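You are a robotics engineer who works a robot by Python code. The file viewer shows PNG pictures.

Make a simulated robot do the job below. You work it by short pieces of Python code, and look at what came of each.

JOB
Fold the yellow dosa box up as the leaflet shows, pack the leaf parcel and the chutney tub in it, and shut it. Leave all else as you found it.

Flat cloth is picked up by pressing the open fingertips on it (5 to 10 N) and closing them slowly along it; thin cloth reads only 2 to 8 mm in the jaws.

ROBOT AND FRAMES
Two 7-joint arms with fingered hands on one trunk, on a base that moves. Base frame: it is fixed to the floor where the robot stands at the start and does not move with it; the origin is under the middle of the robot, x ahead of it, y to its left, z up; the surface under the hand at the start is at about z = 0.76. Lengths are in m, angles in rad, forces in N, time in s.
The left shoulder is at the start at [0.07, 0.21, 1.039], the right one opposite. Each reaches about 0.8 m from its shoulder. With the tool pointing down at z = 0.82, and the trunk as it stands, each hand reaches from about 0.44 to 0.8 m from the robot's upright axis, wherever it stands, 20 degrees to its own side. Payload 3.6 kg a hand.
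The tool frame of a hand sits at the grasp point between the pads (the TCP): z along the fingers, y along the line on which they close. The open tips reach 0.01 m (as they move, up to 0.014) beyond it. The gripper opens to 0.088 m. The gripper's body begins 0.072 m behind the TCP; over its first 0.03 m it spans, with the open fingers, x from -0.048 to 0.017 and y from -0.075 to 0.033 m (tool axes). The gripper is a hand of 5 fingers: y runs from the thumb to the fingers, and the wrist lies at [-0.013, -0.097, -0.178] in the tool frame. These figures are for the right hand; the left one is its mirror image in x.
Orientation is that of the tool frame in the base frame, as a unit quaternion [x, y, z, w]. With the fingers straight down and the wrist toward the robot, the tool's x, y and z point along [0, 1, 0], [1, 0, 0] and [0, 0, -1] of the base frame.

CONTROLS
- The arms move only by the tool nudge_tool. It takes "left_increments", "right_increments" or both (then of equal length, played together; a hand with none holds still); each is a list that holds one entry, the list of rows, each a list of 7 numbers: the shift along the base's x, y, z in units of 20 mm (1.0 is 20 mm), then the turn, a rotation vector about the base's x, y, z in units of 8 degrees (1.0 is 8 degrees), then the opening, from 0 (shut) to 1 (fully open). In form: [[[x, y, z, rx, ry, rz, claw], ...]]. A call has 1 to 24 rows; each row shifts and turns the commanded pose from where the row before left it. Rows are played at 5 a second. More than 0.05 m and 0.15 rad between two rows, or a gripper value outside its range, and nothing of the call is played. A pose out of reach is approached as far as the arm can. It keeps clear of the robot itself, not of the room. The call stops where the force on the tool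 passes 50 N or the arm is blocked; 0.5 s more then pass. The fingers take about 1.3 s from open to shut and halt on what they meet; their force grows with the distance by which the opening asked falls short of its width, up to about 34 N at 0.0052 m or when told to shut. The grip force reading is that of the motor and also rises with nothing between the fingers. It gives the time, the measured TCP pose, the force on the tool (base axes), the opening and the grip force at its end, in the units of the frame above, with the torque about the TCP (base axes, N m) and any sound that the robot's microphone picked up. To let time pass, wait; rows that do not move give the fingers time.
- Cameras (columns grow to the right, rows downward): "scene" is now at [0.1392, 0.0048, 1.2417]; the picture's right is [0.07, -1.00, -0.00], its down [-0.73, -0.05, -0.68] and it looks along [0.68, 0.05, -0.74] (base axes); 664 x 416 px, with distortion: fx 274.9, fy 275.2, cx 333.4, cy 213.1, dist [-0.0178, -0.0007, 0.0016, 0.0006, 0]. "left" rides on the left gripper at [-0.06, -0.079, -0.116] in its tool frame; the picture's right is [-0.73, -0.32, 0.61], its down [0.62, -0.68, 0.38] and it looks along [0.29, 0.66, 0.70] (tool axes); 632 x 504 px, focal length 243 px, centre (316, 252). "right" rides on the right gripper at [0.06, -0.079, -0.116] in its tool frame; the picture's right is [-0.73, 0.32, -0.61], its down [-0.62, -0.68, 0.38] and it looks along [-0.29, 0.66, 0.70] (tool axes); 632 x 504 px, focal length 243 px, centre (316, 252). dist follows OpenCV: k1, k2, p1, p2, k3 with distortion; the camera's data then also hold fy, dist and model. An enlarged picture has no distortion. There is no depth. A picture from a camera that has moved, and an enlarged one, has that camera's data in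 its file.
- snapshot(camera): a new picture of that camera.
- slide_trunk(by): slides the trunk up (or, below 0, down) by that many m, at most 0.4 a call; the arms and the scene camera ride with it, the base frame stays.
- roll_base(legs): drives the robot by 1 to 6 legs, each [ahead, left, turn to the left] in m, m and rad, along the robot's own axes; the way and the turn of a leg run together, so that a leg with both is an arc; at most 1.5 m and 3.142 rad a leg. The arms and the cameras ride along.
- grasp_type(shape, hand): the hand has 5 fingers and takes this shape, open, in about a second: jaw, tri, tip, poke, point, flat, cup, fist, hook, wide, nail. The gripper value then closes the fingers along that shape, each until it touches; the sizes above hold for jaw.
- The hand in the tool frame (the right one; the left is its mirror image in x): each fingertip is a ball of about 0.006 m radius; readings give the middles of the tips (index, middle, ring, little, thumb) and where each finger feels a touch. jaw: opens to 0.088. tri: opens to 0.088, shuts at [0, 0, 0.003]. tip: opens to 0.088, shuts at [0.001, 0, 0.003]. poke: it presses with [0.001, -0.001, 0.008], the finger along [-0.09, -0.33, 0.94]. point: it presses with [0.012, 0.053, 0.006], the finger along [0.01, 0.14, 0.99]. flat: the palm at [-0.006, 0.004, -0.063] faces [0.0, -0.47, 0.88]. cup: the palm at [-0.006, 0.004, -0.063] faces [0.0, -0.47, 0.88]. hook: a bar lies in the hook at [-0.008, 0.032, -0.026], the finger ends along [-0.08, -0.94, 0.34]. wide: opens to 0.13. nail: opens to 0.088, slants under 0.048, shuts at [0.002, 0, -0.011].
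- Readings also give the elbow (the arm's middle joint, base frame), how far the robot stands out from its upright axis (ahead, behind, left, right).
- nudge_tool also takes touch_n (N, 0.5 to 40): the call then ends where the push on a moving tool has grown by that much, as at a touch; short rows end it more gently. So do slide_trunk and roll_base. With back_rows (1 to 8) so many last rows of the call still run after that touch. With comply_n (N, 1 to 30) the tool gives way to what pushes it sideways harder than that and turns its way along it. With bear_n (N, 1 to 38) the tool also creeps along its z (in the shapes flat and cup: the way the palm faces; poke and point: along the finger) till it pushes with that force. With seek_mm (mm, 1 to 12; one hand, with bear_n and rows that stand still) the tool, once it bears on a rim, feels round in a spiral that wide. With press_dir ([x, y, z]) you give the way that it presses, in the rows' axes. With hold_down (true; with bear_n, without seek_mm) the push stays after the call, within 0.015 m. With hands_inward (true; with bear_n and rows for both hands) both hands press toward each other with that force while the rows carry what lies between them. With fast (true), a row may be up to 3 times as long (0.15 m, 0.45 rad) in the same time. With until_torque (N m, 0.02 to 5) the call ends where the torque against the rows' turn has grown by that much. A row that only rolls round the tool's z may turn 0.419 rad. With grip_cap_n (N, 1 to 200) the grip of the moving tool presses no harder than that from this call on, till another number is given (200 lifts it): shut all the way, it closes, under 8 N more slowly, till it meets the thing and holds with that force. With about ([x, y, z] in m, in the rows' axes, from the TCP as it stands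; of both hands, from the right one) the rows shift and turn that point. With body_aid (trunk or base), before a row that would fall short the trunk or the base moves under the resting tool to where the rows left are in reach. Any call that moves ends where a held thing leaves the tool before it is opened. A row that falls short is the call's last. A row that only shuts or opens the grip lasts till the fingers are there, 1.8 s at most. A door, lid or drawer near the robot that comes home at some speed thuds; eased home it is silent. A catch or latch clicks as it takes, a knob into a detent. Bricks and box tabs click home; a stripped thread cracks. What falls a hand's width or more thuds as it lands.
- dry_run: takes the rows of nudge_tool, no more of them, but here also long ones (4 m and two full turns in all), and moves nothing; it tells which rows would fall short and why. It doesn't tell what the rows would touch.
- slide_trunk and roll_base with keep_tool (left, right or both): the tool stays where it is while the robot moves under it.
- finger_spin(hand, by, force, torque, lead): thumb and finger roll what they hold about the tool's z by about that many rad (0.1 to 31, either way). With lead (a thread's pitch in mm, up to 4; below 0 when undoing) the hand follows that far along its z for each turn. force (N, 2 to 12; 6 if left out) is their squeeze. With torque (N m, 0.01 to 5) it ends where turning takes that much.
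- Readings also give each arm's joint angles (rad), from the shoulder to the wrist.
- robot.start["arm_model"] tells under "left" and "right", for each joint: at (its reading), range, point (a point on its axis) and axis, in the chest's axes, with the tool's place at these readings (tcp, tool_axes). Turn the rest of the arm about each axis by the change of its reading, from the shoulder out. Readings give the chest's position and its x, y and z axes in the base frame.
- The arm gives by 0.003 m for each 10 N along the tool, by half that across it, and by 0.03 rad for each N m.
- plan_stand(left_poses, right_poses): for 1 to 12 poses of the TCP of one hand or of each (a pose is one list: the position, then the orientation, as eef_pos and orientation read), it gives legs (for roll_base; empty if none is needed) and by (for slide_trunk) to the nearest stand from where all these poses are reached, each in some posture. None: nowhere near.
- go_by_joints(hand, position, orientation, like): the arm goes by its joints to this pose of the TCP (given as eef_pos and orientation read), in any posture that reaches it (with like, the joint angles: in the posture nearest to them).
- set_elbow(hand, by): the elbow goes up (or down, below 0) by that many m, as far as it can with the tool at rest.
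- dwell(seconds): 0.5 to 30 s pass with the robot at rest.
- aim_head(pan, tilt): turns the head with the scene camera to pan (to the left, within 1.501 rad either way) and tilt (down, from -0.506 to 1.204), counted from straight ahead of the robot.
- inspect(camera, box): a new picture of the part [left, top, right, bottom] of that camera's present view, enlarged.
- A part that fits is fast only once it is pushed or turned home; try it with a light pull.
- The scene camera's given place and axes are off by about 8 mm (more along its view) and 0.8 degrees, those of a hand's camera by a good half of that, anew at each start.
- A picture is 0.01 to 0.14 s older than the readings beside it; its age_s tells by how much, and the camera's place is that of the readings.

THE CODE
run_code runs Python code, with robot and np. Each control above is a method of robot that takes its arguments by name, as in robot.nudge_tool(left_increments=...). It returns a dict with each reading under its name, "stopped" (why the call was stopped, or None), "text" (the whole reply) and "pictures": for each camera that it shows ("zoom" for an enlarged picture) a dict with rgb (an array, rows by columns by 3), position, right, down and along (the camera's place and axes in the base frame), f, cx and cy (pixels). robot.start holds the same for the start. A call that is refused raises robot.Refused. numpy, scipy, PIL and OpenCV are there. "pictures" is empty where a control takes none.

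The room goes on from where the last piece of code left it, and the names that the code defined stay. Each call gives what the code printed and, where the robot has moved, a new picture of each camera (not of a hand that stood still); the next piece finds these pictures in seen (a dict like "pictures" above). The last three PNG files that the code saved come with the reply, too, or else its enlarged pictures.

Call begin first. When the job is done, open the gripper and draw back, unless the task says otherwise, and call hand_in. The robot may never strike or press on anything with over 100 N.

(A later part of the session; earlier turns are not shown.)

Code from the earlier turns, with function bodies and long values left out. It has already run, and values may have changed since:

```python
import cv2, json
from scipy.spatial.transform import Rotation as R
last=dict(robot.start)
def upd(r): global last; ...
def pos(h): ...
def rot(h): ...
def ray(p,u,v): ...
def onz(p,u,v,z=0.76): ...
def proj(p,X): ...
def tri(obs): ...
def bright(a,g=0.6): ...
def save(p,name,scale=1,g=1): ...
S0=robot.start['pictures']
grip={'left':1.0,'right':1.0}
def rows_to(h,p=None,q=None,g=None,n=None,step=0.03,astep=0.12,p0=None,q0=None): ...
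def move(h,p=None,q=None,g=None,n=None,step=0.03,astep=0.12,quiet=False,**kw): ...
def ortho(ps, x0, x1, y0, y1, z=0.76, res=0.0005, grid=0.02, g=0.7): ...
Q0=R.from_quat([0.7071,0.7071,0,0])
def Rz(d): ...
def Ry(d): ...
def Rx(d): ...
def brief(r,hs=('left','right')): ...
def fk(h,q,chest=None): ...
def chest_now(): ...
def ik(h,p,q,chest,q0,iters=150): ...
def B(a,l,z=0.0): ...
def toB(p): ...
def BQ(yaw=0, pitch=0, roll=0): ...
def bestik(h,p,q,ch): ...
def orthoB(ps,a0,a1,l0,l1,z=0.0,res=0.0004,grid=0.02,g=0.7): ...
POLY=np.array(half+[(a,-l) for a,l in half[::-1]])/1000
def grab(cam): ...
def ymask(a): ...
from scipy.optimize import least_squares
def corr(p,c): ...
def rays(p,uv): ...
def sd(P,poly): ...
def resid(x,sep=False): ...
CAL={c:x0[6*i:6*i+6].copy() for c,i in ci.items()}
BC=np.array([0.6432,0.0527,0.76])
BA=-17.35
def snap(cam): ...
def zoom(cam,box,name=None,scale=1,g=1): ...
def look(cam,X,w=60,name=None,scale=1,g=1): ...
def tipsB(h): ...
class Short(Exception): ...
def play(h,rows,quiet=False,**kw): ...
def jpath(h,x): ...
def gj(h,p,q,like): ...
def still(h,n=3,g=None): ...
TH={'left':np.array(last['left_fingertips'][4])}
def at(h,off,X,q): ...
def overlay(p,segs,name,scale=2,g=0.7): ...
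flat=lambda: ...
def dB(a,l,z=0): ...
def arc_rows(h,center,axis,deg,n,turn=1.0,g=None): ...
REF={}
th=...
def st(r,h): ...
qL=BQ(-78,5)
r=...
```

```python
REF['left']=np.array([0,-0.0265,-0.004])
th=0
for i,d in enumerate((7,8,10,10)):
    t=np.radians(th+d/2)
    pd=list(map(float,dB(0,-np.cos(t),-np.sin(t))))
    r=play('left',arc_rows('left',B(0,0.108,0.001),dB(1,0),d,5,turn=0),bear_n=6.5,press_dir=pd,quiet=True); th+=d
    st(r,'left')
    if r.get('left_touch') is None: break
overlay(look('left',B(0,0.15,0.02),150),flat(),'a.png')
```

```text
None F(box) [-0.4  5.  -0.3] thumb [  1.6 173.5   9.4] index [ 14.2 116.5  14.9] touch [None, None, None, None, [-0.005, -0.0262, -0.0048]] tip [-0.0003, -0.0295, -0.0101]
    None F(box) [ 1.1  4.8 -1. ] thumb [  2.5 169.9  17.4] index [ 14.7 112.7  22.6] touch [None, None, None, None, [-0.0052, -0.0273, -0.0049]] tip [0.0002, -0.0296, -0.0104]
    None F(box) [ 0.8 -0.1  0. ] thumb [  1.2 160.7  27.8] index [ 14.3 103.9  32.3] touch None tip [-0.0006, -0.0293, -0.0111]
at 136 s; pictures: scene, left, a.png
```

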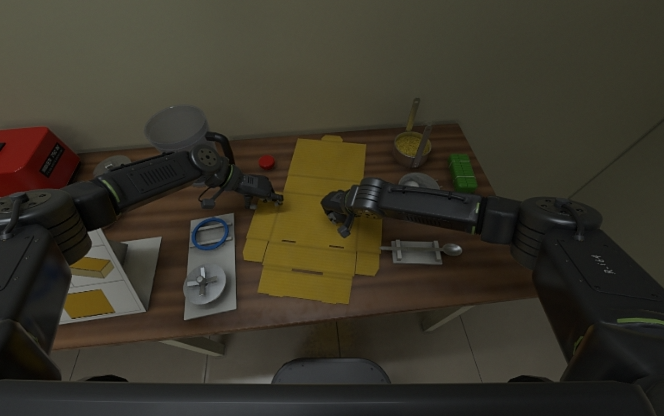

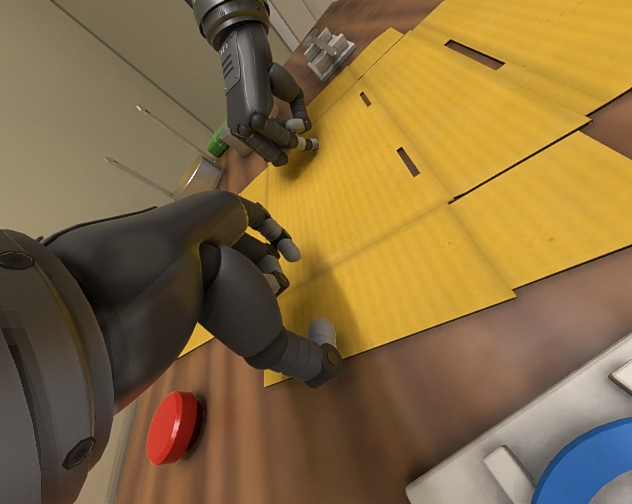

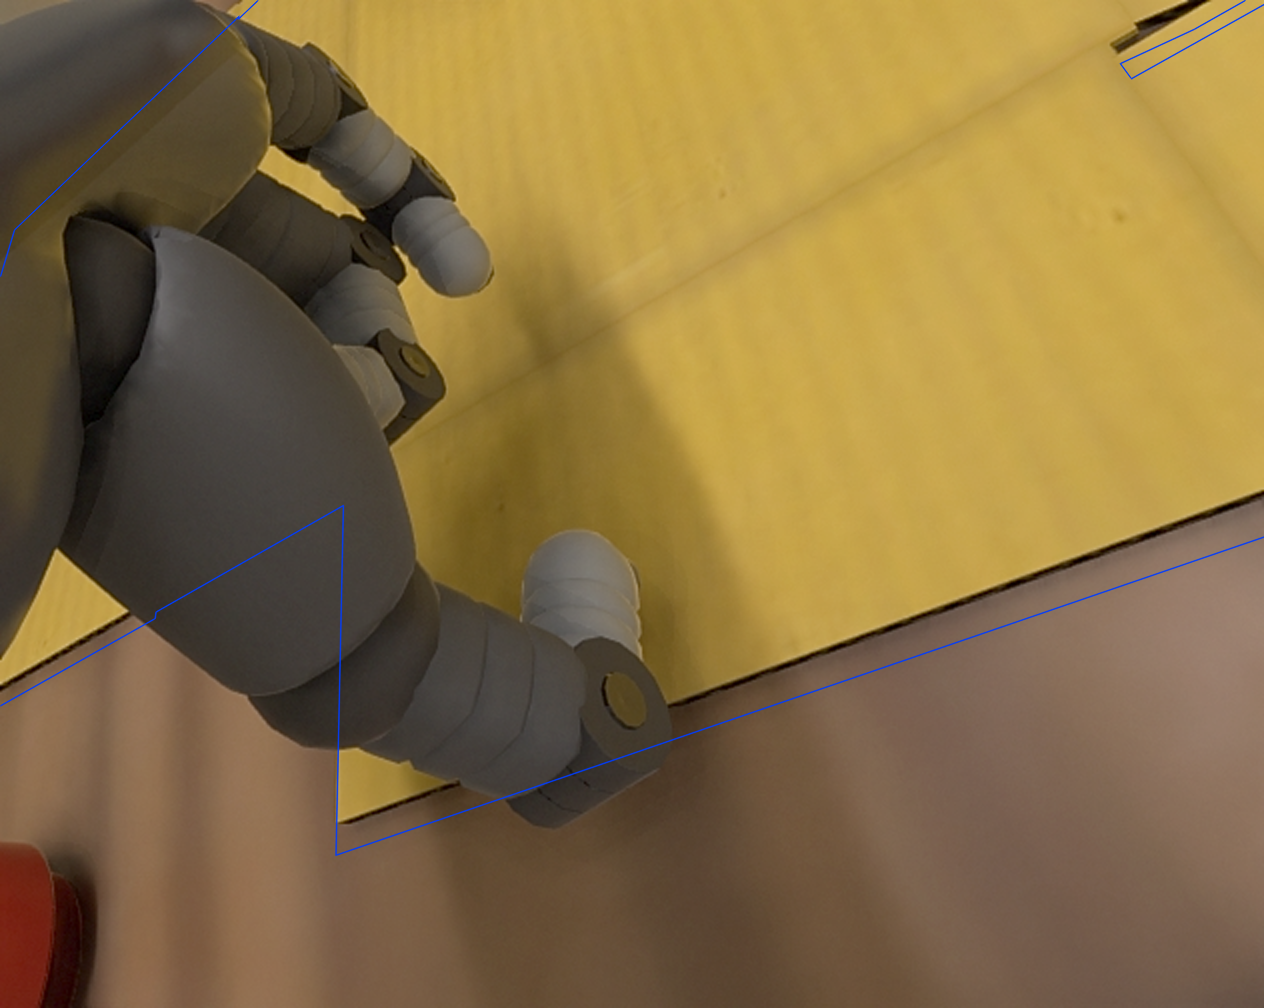

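```python
r=move('left',pos('left')+dB(0,0.03,0.005),quiet=True)
r=move('left',at('left',TH['left'],B(0.0,0.192,0.012),qL),qL,quiet=True)
pl=look('left',B(-0.076,0.17,0),60,'a.png',2)
pr=look('right',B(-0.076,0.17,0),60,'b.png',2)
```

```text
at 138 s; pictures: scene, left, a.png, b.png
```

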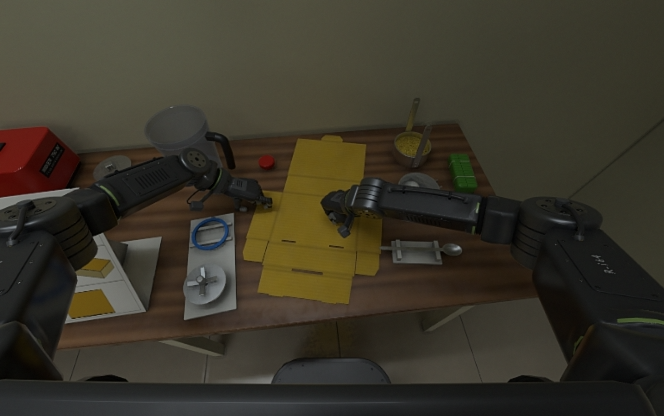

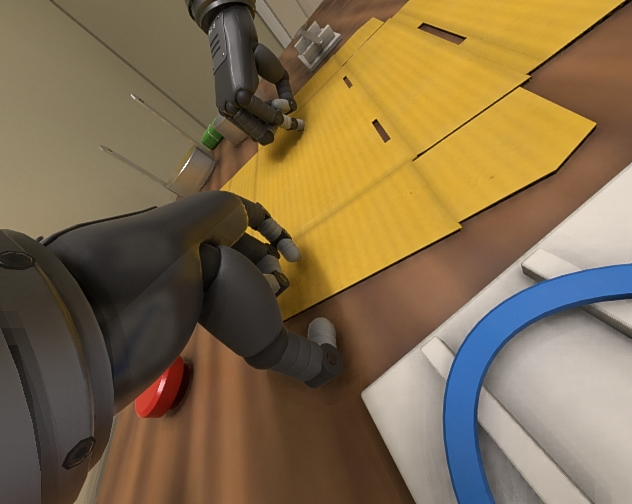

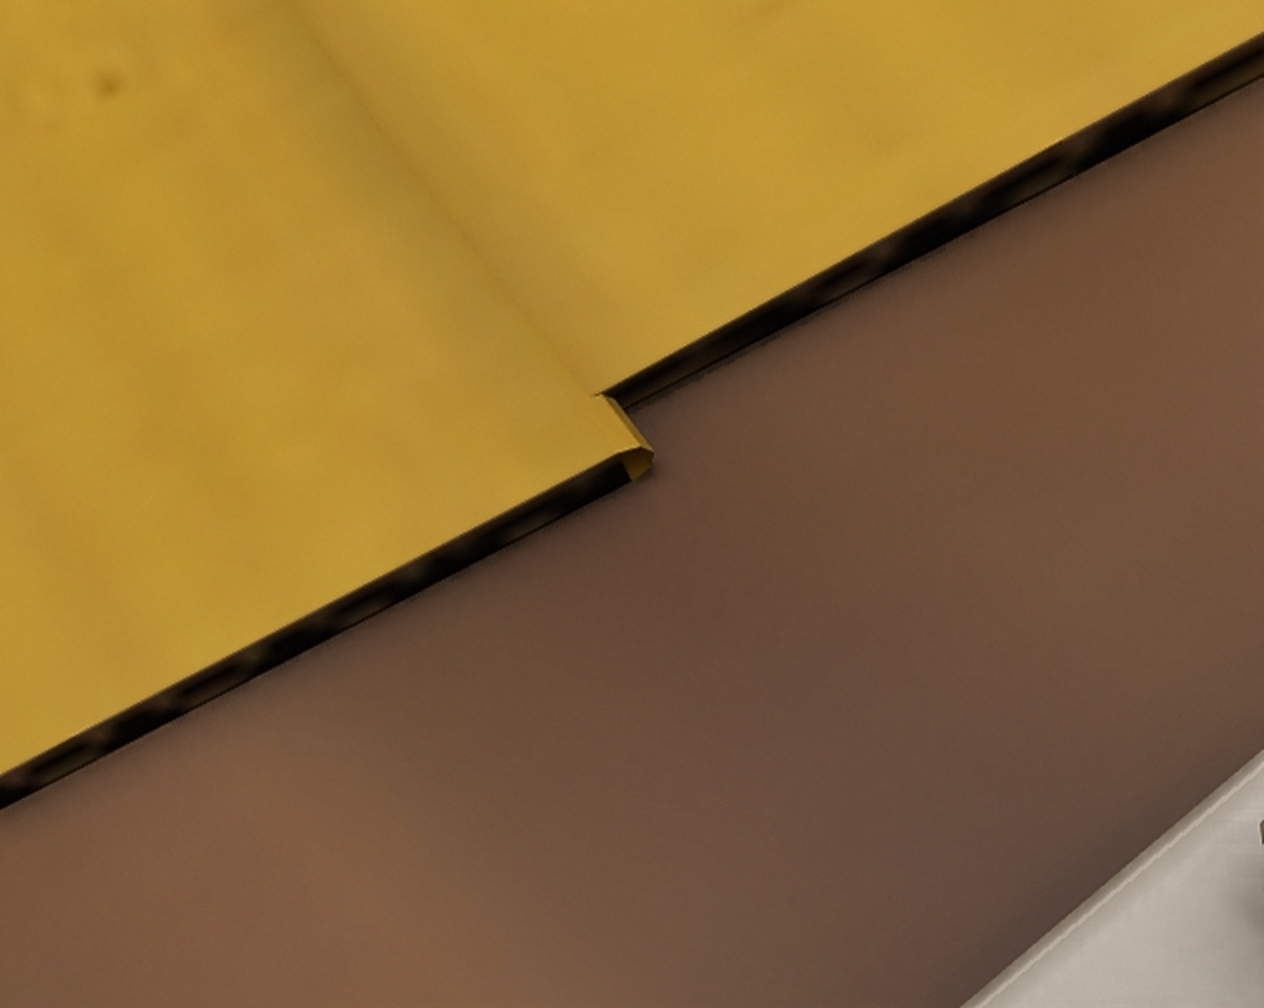

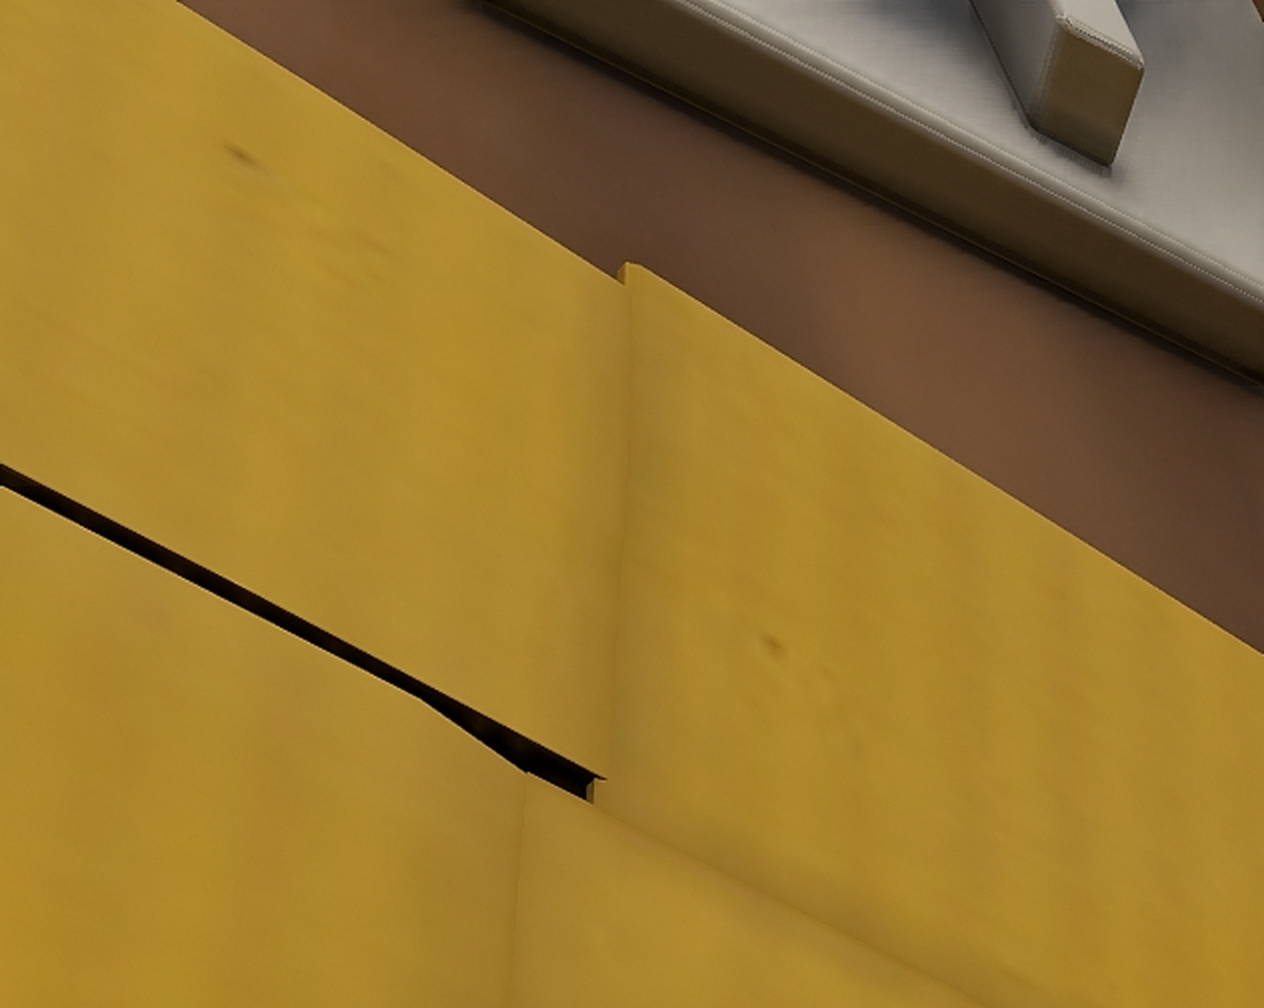

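```python
r=move('left',pos('left')+[0,0,0.05],quiet=True)
r=move('left',B(-0.05,0.17,0.25),BQ(-50),quiet=True)
r=move('right',pos('right')+[0,0,0.04],quiet=True)
r=move('right',B(-0.03,-0.20,0.25),BQ(55),quiet=True)
sc=snap('scene')
zs=[zoom('scene',b) for b in ([170,120,480,330],[175,195,325,330],[330,200,480,310],[240,125,400,215])]
o=ortho([sc]+zs,0.32,1.0,-0.32,0.44,z=0.763,res=0.0007,grid=0.04); save(o,'a.png')
# spoon handle tip
print(tri([(sc,381,248),(corr(S0['scene'],CAL['scene']),385,231)]))
```

```text
(array([ 0.5231, -0.0921,  0.7799]), [np.float64(0.0015644697252085345), np.float64(0.001564469725208529)])
at 145 s; pictures: scene, right, left, a.png
```

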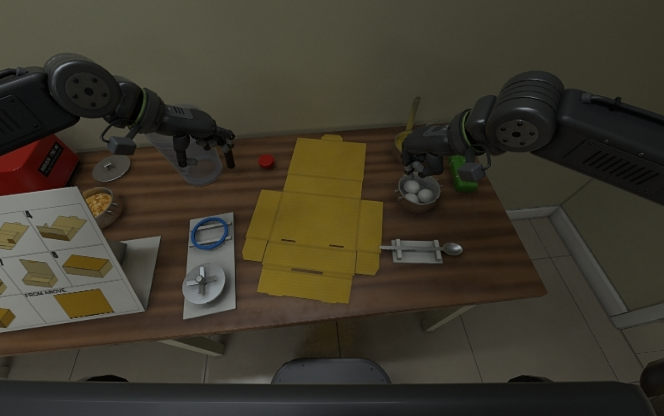

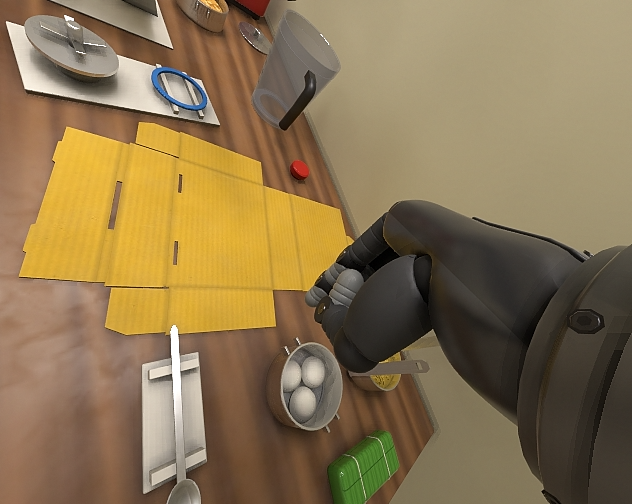

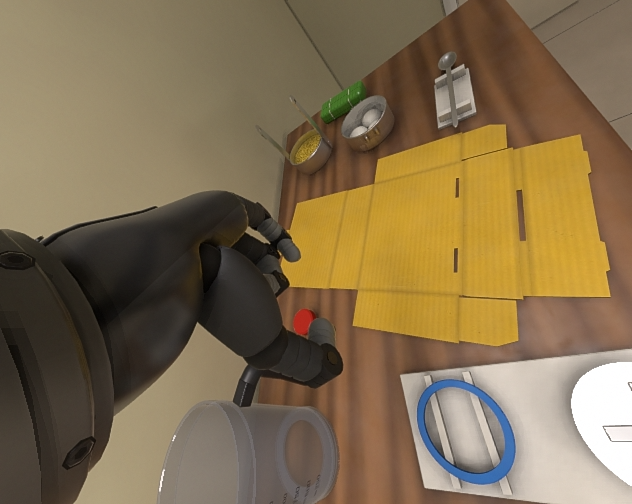

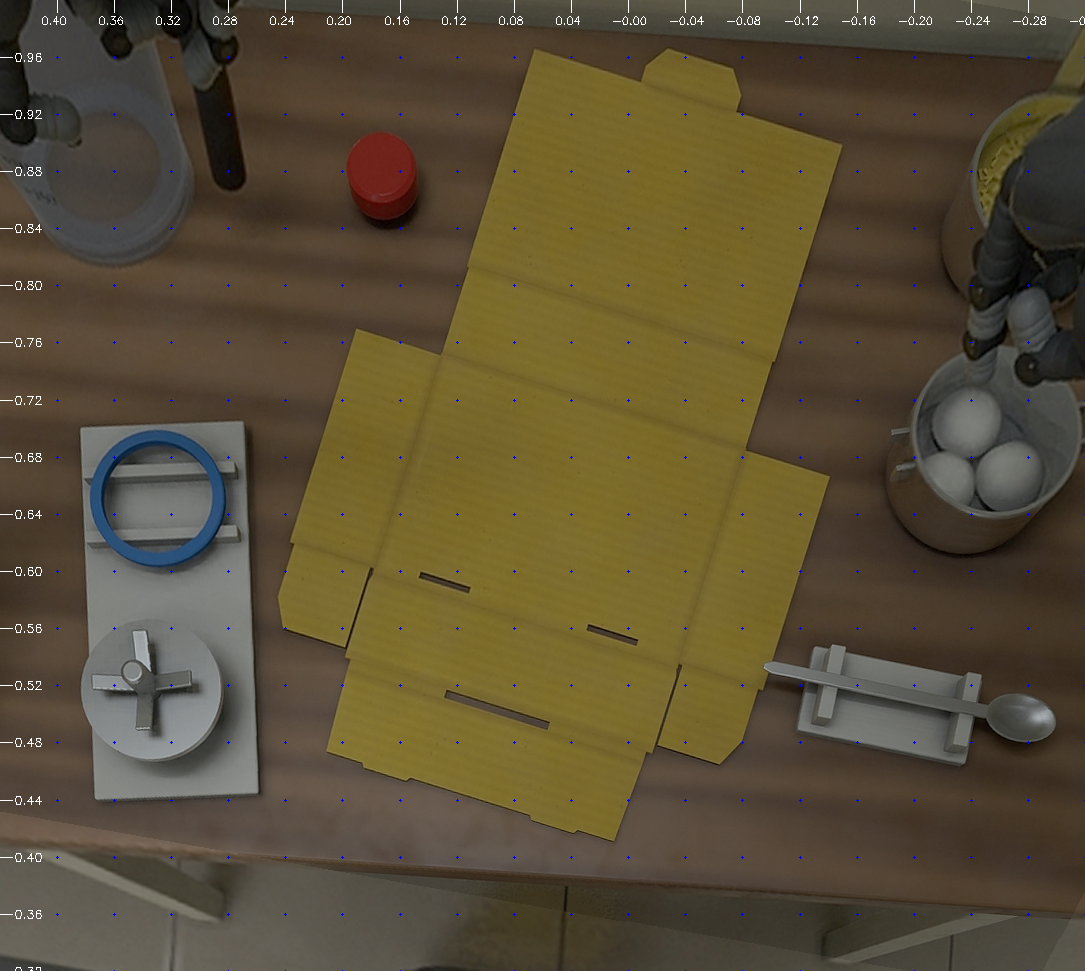

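```python
def fitflat(ps,x0=None):
    D=[]
    for z in ps:
        m=ymask(z['rgb']); cs,_=cv2.findContours(m,cv2.RETR_EXTERNAL,cv2.CHAIN_APPROX_NONE)
        cs=[c for c in cs if cv2.contourArea(c)>1500]
        cc=np.vstack([c[:,0] for c in cs]).astype(float); H,W=m.shape
        cc=cc[(cc[:,0]>2)&(cc[:,0]<W-3)&(cc[:,1]>2)&(cc[:,1]<H-3)]
        cc=cc[np.linspace(0,len(cc)-1,400).astype(int)]; d=rays(z,cc+0.7); o=z['position']
        D.append(o+d*((0.7643-o[2])/d[:,2])[:,None])
    X=np.vstack(D)
    f=lambda x: sd(Rz(-x[2]).apply(X-[x[0],x[1],0])[:,:2],POLY*1.0065)*1000
    x=np.array([BC[0],BC[1],BA]) if x0 is None else np.array(x0,float)
    for fs in (8,2,0.7): x=least_squares(f,x,loss='cauchy',f_scale=fs,x_scale=[.003,.003,.5]).x
    print('fit',x,np.median(np.abs(f(x)))); return x
x=fitflat(zs[:1]); BC[:2]=x[:2]; BA=x[2]
def clear(cx,cy,ang):
    P=Rz(ang).apply(np.c_[POLY*1.0065,np.zeros(len(POLY))])[:,:2]+[cx,cy]
    obs={'tray':np.linspace([0.445,0.258],[0.70,0.268],40),'rest':np.linspace([0.485,-0.118],[0.545,-0.129],15),'cap':np.array([0.868,0.172])+0.025*np.c_[np.cos(np.arange(20)*.314),np.sin(np.arange(20)*.314)],'pot':np.array([0.665,-0.233])+0.055*np.c_[np.cos(np.arange(20)*.314),np.sin(np.arange(20)*.314)],'wall':np.linspace([0.965,-0.25],[0.985,0.2],60)}
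    Pf=P.astype(np.float32)
    return {k:round(1000*min(-cv2.pointPolygonTest(Pf,(float(a),float(b)),True) for a,b in v)) for k,v in obs.items()}
way=[(BC[0],BC[1],BA),(0.625,0.060,-11),(0.605,0.067,-4),(0.58,0.070,0),(0.445,0.070,0)]
for a,b in zip(way,way[1:]):
    for t in (0,.5,1): print(np.array(a)*(1-t)+np.array(b)*t,clear(*(np.array(a)*(1-t)+np.array(b)*t)))
r=upd(robot.grasp_type(shape='poke',hand='left')); grip['left']=1.0
hx,hy,hh=last['robot x, y, heading']
d=Rz(-np.degrees(hh)).apply([0.0-hx,0.07-hy,0])
r=upd(robot.roll_base(legs=[[float(d[0]),float(d[1]),0.0],[0,0,float(-hh)]])); brief(r); print(r['robot x, y, heading'])
r=upd(robot.slide_trunk(by=-0.04)); print(r['chest position'])
```

```text
fit [  0.6403   0.0483 -17.3437] 0.5564554503849578
[  0.6403   0.0483 -17.3437] {'tray': 19, 'rest': 24, 'cap': 48, 'pot': 37, 'wall': 10}
[  0.6326   0.0542 -14.1718] {'tray': 16, 'rest': 26, 'cap': 34, 'pot': 45, 'wall': 15}
[  0.625   0.06  -11.   ] {'tray': 13, 'rest': 27, 'cap': 19, 'pot': 53, 'wall': 21}
[  0.625   0.06  -11.   ] {'tray': 13, 'rest': 27, 'cap': 19, 'pot': 53, 'wall': 21}
[ 0.615   0.0635 -7.5   ] {'tray': 14, 'rest': 25, 'cap': 3, 'pot': 60, 'wall': 30}
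[ 0.605  0.067 -4.   ] {'tray': 16, 'rest': 23, 'cap': -15, 'pot': 67, 'wall': 41}
[ 0.605  0.067 -4.   ] {'tray': 16, 'rest': 23, 'cap': -15, 'pot': 67, 'wall': 41}
[ 0.5925  0.0685 -2.    ] {'tray': 17, 'rest': 20, 'cap': -25, 'pot': 71, 'wall': 53}
[0.58 0.07 0.  ] {'tray': 17, 'rest': 18, 'cap': -31, 'pot': 75, 'wall': 66}
[0.58 0.07 0.  ] {'tray': 17, 'rest': 18, 'cap': -31, 'pot': 75, 'wall': 66}
[0.5125 0.07   0.    ] {'tray': 15, 'rest': 15, 'cap': 26, 'pot': 94, 'wall': 133}
[0.445 0.07  0.   ] {'tray': 15, 'rest': 15, 'cap': 93, 'pot': 135, 'wall': 200}
t=148.5 stop=None
 left p=[0.4902 0.2826 1.0177] q=[ 0.962  0.275  0.001 -0.001] F=[1.2, 0.7, 0.9] w=0.0000 gf=0.0
 right p=[ 0.4545 -0.0869  1.0095] q=[ 0.365  0.931  0.001 -0.002] F=[0.1, -0.6, -0.5] w=0.0001 gf=0.0
[0.0059, 0.0684, -0.005]
[0.0062, 0.0685, 1.1574]
at 150 s; pictures: scene, right, left
```

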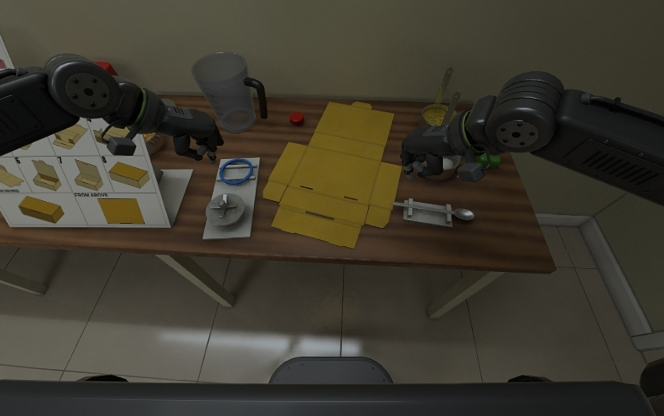

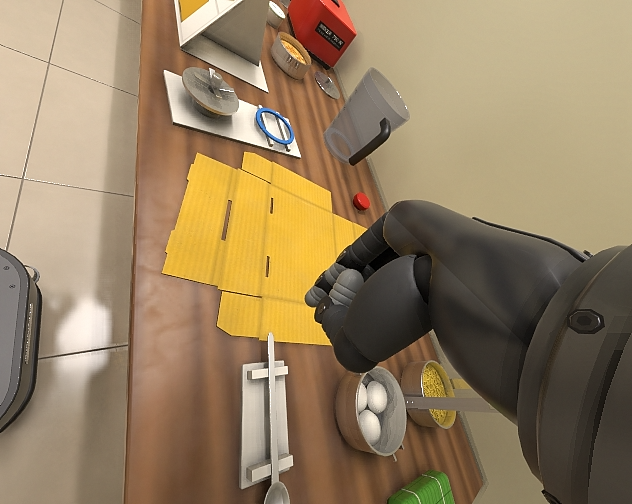

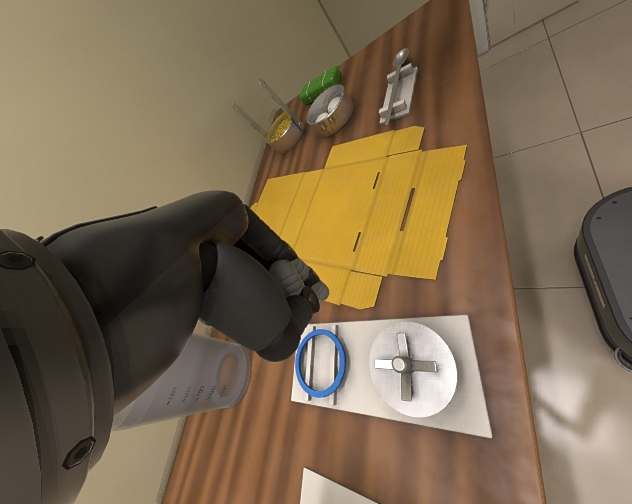

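```python
for cx in np.arange(0.62,0.43,-0.02):
    best=max(((min(clear(cx,cy,an).values()),round(cy,3),an) for cy in np.arange(0.05,0.076,0.002) for an in range(-17,1,1)))
    print(round(cx,2),best,clear(cx,best[1],best[2]))
x=fitflat([zoom('scene',[255,95,410,255])])
```

```text
0.62 (20, np.float64(0.054), -10) {'tray': 20, 'rest': 20, 'cap': 22, 'pot': 48, 'wall': 25}
0.6 (18, np.float64(0.056), -10) {'tray': 18, 'rest': 18, 'cap': 23, 'pot': 52, 'wall': 45}
0.58 (15, np.float64(0.058), -9) {'tray': 16, 'rest': 15, 'cap': 20, 'pot': 57, 'wall': 65}
0.56 (13, np.float64(0.062), -8) {'tray': 13, 'rest': 15, 'cap': 14, 'pot': 68, 'wall': 85}
0.54 (12, np.float64(0.062), -7) {'tray': 14, 'rest': 12, 'cap': 12, 'pot': 77, 'wall': 105}
0.52 (15, np.float64(0.07), 0) {'tray': 15, 'rest': 15, 'cap': 18, 'pot': 91, 'wall': 125}
0.5 (15, np.float64(0.07), 0) {'tray': 15, 'rest': 15, 'cap': 38, 'pot': 100, 'wall': 145}
0.48 (15, np.float64(0.07), 0) {'tray': 15, 'rest': 15, 'cap': 58, 'pot': 112, 'wall': 165}
0.46 (15, np.float64(0.07), 0) {'tray': 15, 'rest': 15, 'cap': 78, 'pot': 126, 'wall': 185}
0.44 (15, np.float64(0.07), 0) {'tray': 15, 'rest': 15, 'cap': 98, 'pot': 135, 'wall': 205}
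fit [  0.6399   0.0483 -17.3698] 0.6932130619047641
at 150 s; pictures: 201_zoom.png
```

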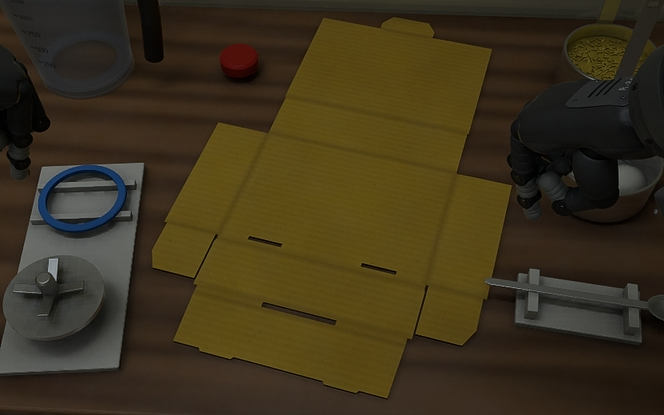

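```python
BC[:2]=x[:2]; BA=x[2]
def play2(rl,rr,quiet=False,**kw):
    r=upd(robot.nudge_tool(left_increments=[rl],right_increments=[rr],**kw)); grip['left']=rl[-1][6]; grip['right']=rr[-1][6]
    if not quiet or 'out of reach' in r['text']: brief(r)
    if 'out of reach' in r['text']: raise Short()
    return r
def move2(pl,pr,ql=None,qr=None,n=None,step=0.03,**kw):
    if n is None: n=max(len(rows_to('left',pl,ql,step=step)),len(rows_to('right',pr,qr,step=step)))
    return play2(rows_to('left',pl,ql,n=n),rows_to('right',pr,qr,n=n),**kw)
r=move2(B(0,0.09,0.08),B(0,-0.09,0.08),Rz(-30)*Q0,Rz(25)*Q0,quiet=True)
r=move2(B(0,0.09,0.016),B(0,-0.09,0.016),Rz(-30)*Q0,Rz(25)*Q0,step=0.015,quiet=True)
r=play2(still('left',8),still('right',8),bear_n=4)
def slide(to,n=8,bear=4):
    global BA
    tg={}
    for h in ('left','right'):
        b=toB(pos(h)); tg[h]=np.array([to[0],to[1],BC[2]])+Rz(to[2]).apply(b)
    r=move2(tg['left'],tg['right'],n=n,bear_n=bear,quiet=True)
    BC[:2]=to[:2]; BA=to[2]
    x=fitflat([snap('scene'),snap('left'),snap('right')]); BC[:2]=x[:2]; BA=x[2]
    print(clear(*x),r['left_force'],r['right_force'],toB(pos('left')),toB(pos('right')))
slide((0.62,0.054,-12))
overlay(look('scene',B(0,0,0),120),flat(),'a.png')
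```

```text
t=156.8 stop=None
 left p=[0.6652 0.1364 0.7711] q=[0.867 0.498 0.001 0.003] F=[-0.1, 0.4, 3.9] w=0.0000 gf=0.2
 right p=[ 0.6113 -0.0378  0.7719] q=[ 0.538  0.843 -0.002  0.002] F=[-0.3, 0.8, 5.3] w=0.0001 gf=0.1
  | left_mean force: [0.42, 0.36, 2.23]
  | left_touch: [[-0.0039, 0.0032, 0.0083], -, -, -, -]
  | right_mean force: [-0.11, 0.13, 1.04]
  | right_touch: [[0.0038, 0.0036, 0.0089], -, -, -, -]
fit [  0.6381   0.0482 -17.5839] 9.907394137407376
{'tray': 19, 'rest': 24, 'cap': 50, 'pot': 37, 'wall': 12} [1.7, 0.2, 4.0] [0.6, 0.2, 0.2] [-0.0293  0.0914  0.0115] [-0.0111 -0.0907  0.0076]
at 159 s; pictures: scene, right, left, a.png
```

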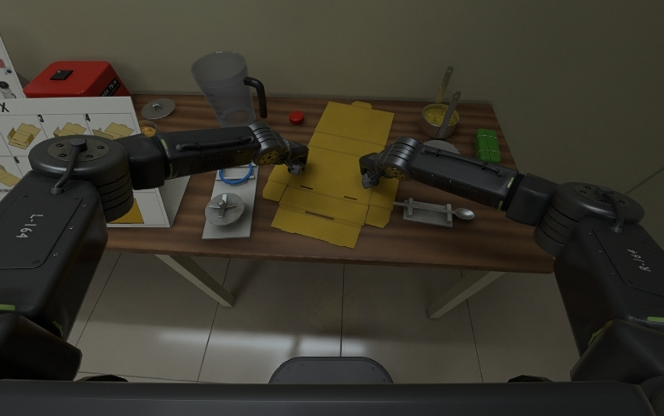

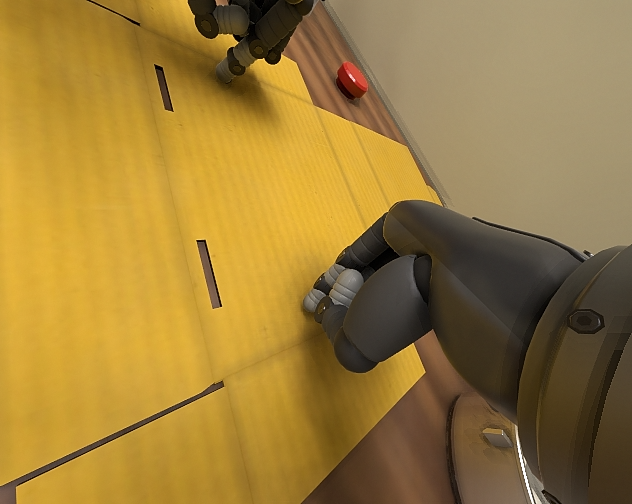

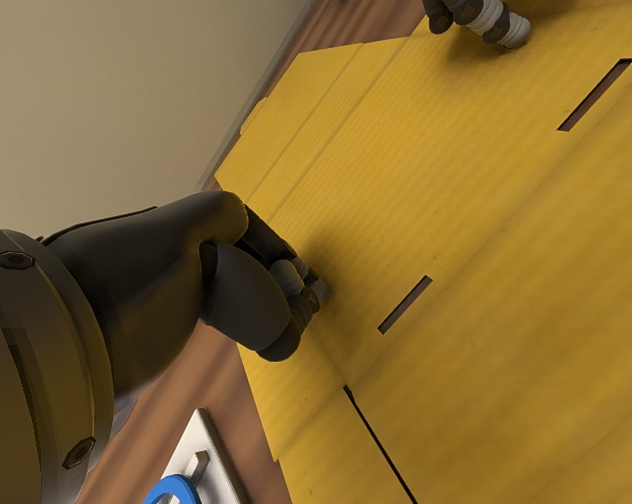

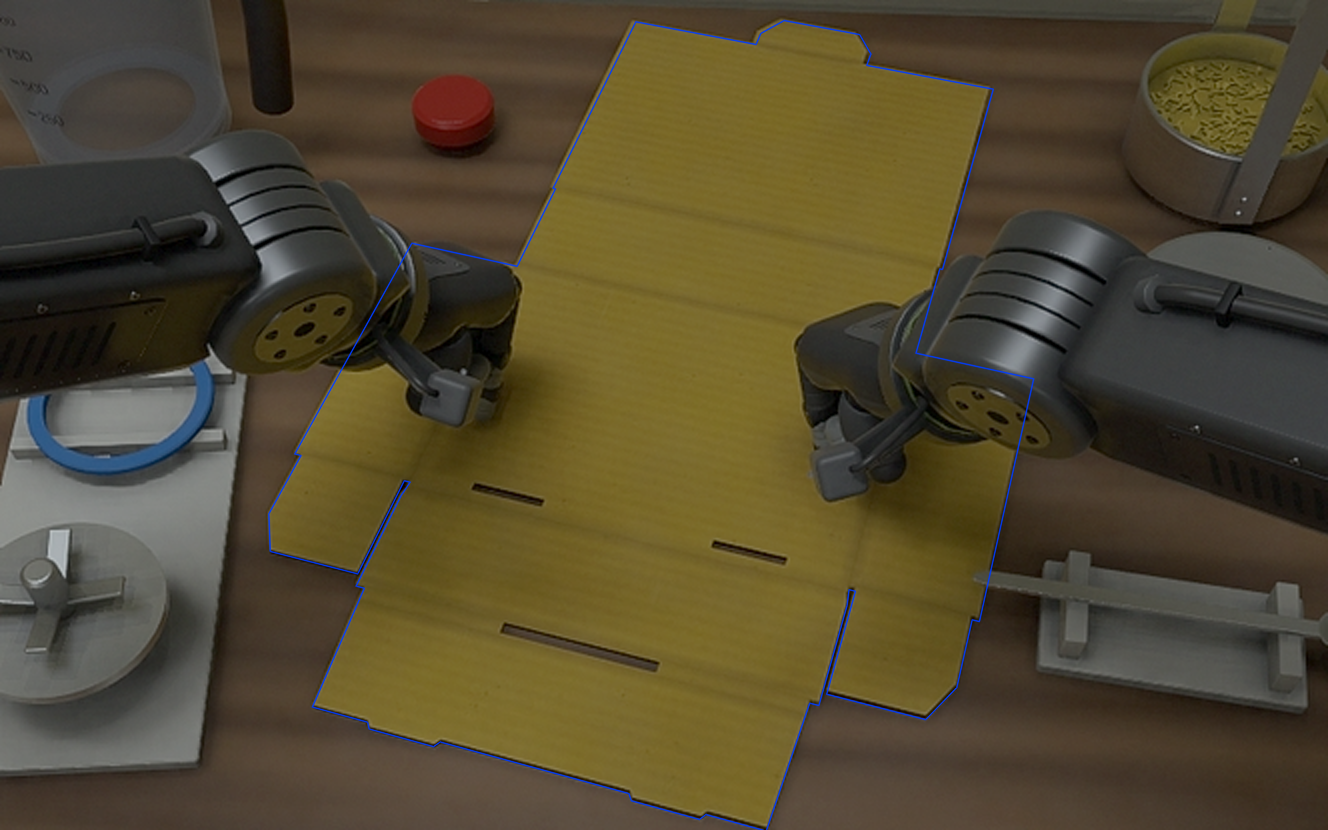

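```python
r=move2(B(0,0.075,0.05),B(0,-0.075,0.05),Rz(-35)*Q0,Rz(20)*Q0,quiet=True)
for h in ('left','right'): r=upd(robot.grasp_type(shape='jaw',hand=h)); grip[h]=1.0
r=move2(B(0,0.075,0.016),B(0,-0.075,0.016),step=0.015,quiet=True)
r=play2(still('left',10),still('right',10),bear_n=5)
def slide(to,n=8,bear=5):
    global BA
    tg={};tq={}
    for h in ('left','right'):
        b=toB(pos(h)); tg[h]=np.array([to[0],to[1],BC[2]])+Rz(to[2]).apply(b); tq[h]=Rz(to[2]-BA)*rot(h)
    r=move2(tg['left'],tg['right'],tq['left'],tq['right'],n=n,bear_n=bear,quiet=True)
    old=np.r_[BC[:2],BA]
    x=fitflat([look('scene',B(0.03,0,0),130)],(old+to)/2); BC[:2]=x[:2]; BA=x[2]
    print(clear(*x),r['left_force'],r['right_force'],toB(pos('left')),toB(pos('right')))
slide((0.622,0.054,-12))
overlay(look('scene',B(0,0,0),120),flat(),'a.png')
```

```text
t=165.5 stop=None
 left p=[0.6618 0.1209 0.7718] q=[0.888 0.46  0.004 0.001] F=[-1.3, 0.6, 5.6] w=0.0824 gf=0.1
 right p=[ 0.616  -0.0222  0.7712] q=[0.574 0.819 0.005 0.004] F=[-0.1, -0.7, 5.8] w=0.0808 gf=0.1
  | left_mean force: [-0.22, 0.5, 3.09]
  | left_touch: [-, [0.0074, 0.052, 0.0101], -, -, -]
  | right_mean force: [-0.15, -0.38, 2.7]
  | right_touch: [-, [-0.008, 0.0525, 0.0091], -, -, -]
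fit [  0.6398   0.0483 -17.2904] 2.3472735467057193
{'tray': 19, 'rest': 24, 'cap': 48, 'pot': 37, 'wall': 10} [2.9, -1.5, 5.5] [2.0, -1.3, 3.8] [-0.0238  0.0766  0.0096] [-0.0102 -0.0734  0.0091]
at 168 s; pictures: scene, right, left, a.png
```

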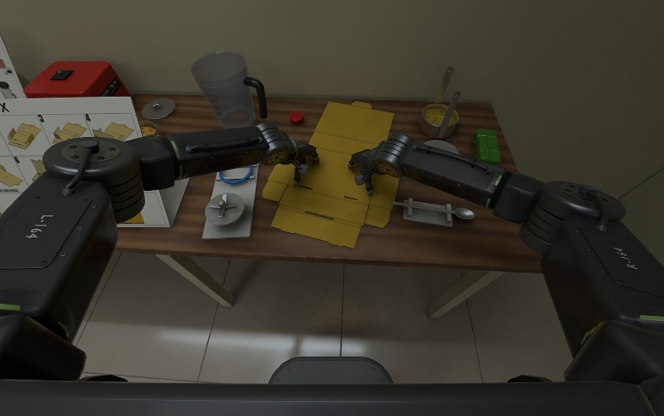

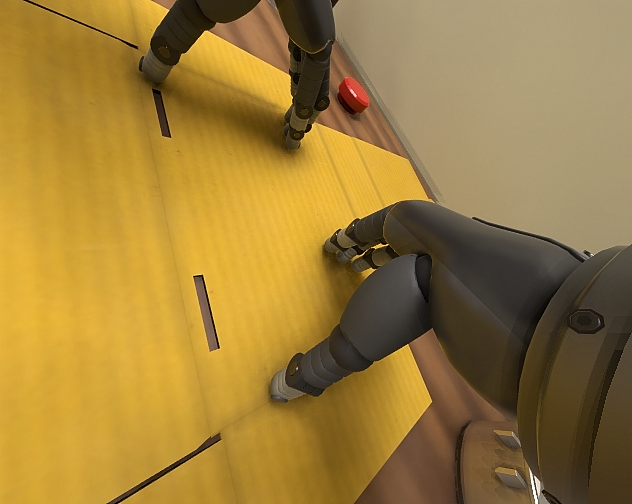

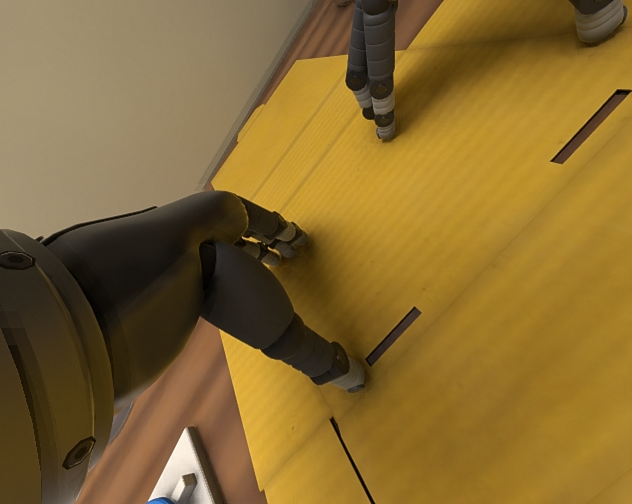

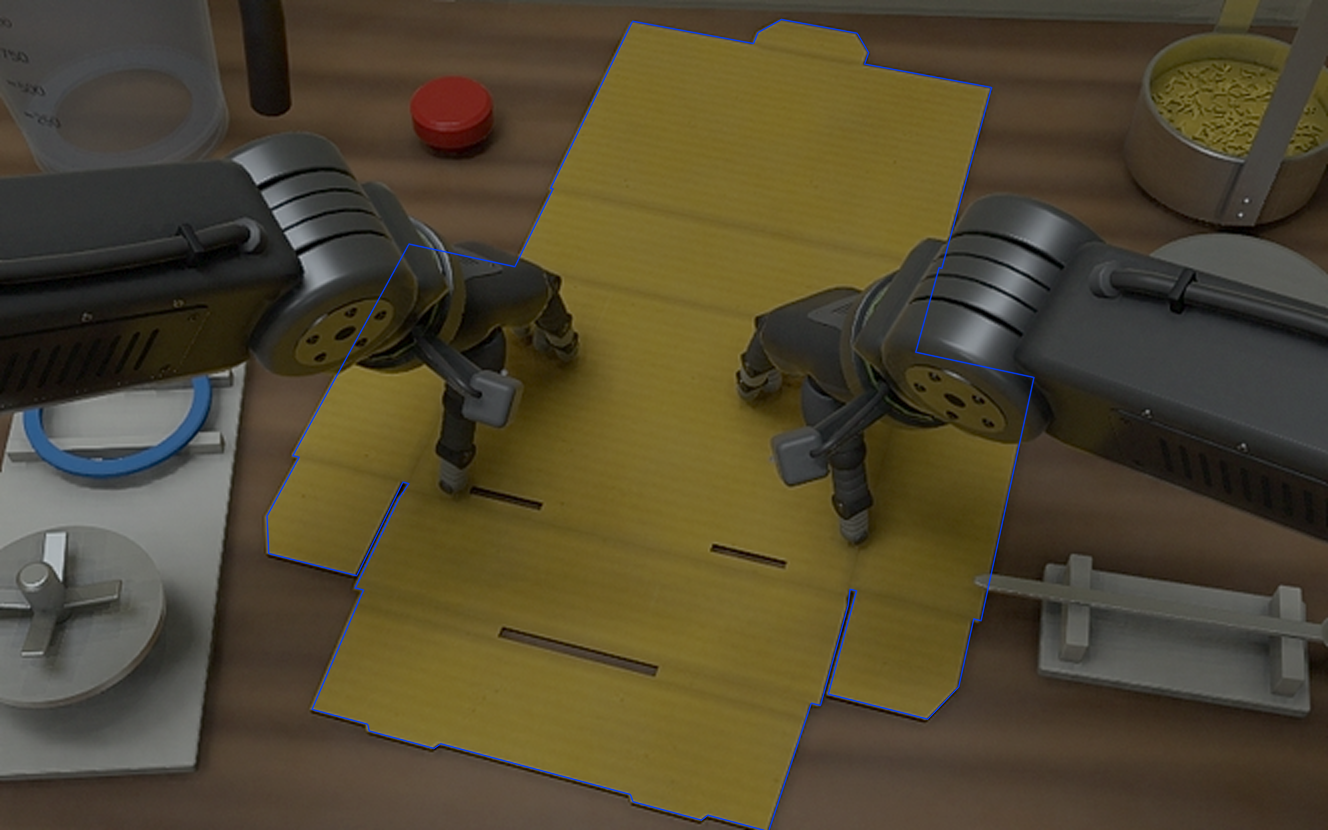

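```python
r=move2(B(-0.04,0.095,0.05),B(-0.04,-0.095,0.05),Rz(-30)*Q0,Rz(5)*Q0,quiet=True)
for h in ('left','right'): r=upd(robot.grasp_type(shape='flat',hand=h)); grip[h]=1.0; print(r[h+'_fingertips'])
print(tipsB('left'),tipsB('right'))
```

```text
[[-0.0084, 0.0782, -0.0163], [0.0091, 0.0849, -0.0114], [0.0268, 0.08, -0.0182], [0.0442, 0.0614, -0.0272], [-0.0412, 0.0426, -0.0382]]
[[0.0086, 0.0782, -0.0173], [-0.0086, 0.0862, -0.0122], [-0.0275, 0.0766, -0.0155], [-0.0448, 0.0614, -0.0266], [0.0392, 0.0446, -0.0372]]
[[ 32.1709  67.8989  62.9015]
 [ 47.4072  83.583   62.5618]
 [ 44.4269 102.7707  66.102 ]
 [ 28.2847 126.0865  73.5526]
 [ -3.0835  51.3708  85.527 ]] [[  27.6967  -56.8023   66.3393]
 [  41.5882  -69.6905   61.1652]
 [  39.9115  -90.8107   64.5395]
 [  32.5092 -112.5549   75.7616]
 [ -14.8467  -41.197    86.535 ]]
at 174 s; pictures: scene, right, left
```

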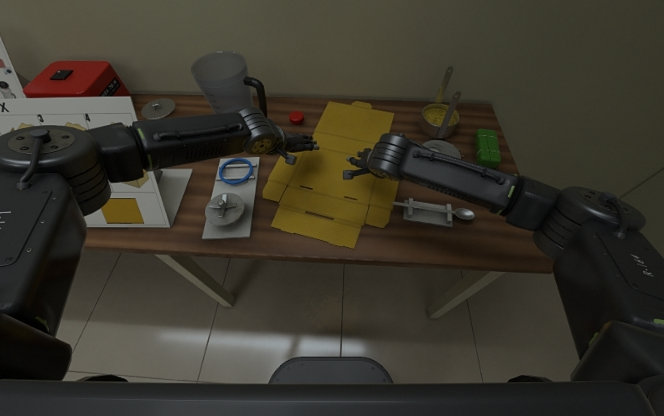

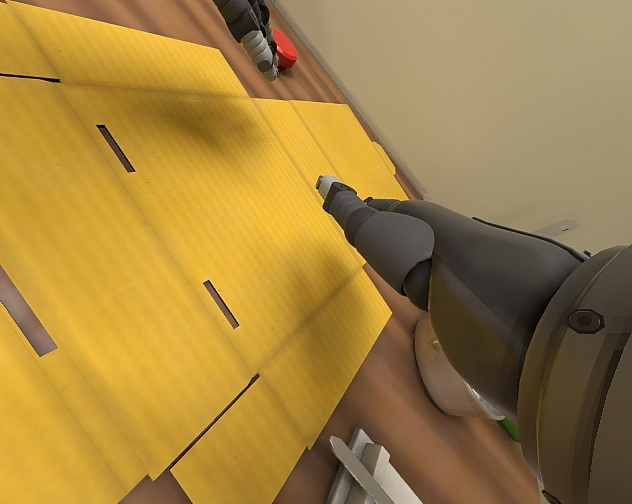

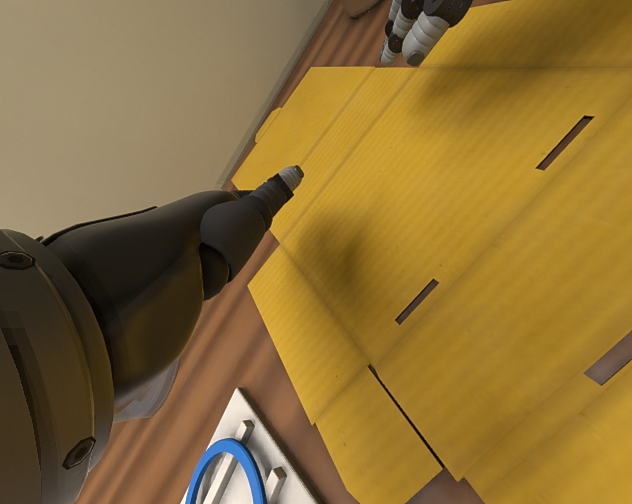

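```python
r=move2(pos('left')-[0,0,0.047],pos('right')-[0,0,0.047],step=0.015,quiet=True)
r=play2(still('left',12),still('right',12),bear_n=4,press_dir=[0,0,-1])
def slide(to,n=8,bear=4):
    global BA
    tg={};tq={}
    for h in ('left','right'):
        b=toB(pos(h)); tg[h]=np.array([to[0],to[1],BC[2]])+Rz(to[2]).apply(b); tq[h]=Rz(to[2]-BA)*rot(h)
    r=move2(tg['left'],tg['right'],tq['left'],tq['right'],n=n,bear_n=bear,press_dir=[0,0,-1],quiet=True)
    old=np.r_[BC[:2],BA]
    x=fitflat([look('scene',B(0.03,0,0),130)],(old+to)/2); BC[:2]=x[:2]; BA=x[2]
    print(clear(*x),r['left_force'],r['right_force'],toB(pos('left')),toB(pos('right')))
slide((0.622,0.054,-12))
overlay(look('scene',B(0,0,0),120),flat(),'a.png')
```

```text
t=178.1 stop=None
 left p=[0.6269 0.1509 0.7502] q=[ 0.864  0.503 -0.001 -0.002] F=[-1.2, 0.8, 3.5] w=0.0000 gf=0.0
 right p=[ 0.5721 -0.0318  0.7494] q=[0.677 0.736 0.    0.   ] F=[-1.3, -0.1, 2.9] w=0.0000 gf=0.1
  | left_mean force: [-0.3, 0.12, 1.48]
  | left_touch: [[-0.0101, 0.0786, -0.0123], [0.0085, 0.0904, -0.0127], -, -, -]
  | right_mean force: [-0.44, 0.05, 1.19]
  | right_touch: [-, [-0.0092, 0.0898, -0.0127], -, -, -]
fit [  0.6327   0.0518 -16.4956] 2.034643666280034
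{'tray': 16, 'rest': 25, 'cap': 44, 'pot': 41, 'wall': 17} [2.4, -1.0, 4.1] [2.0, -1.6, 4.6] [-0.0601  0.0902 -0.0123] [-0.0435 -0.1003 -0.0129]
at 180 s; pictures: scene, right, left, a.png
```

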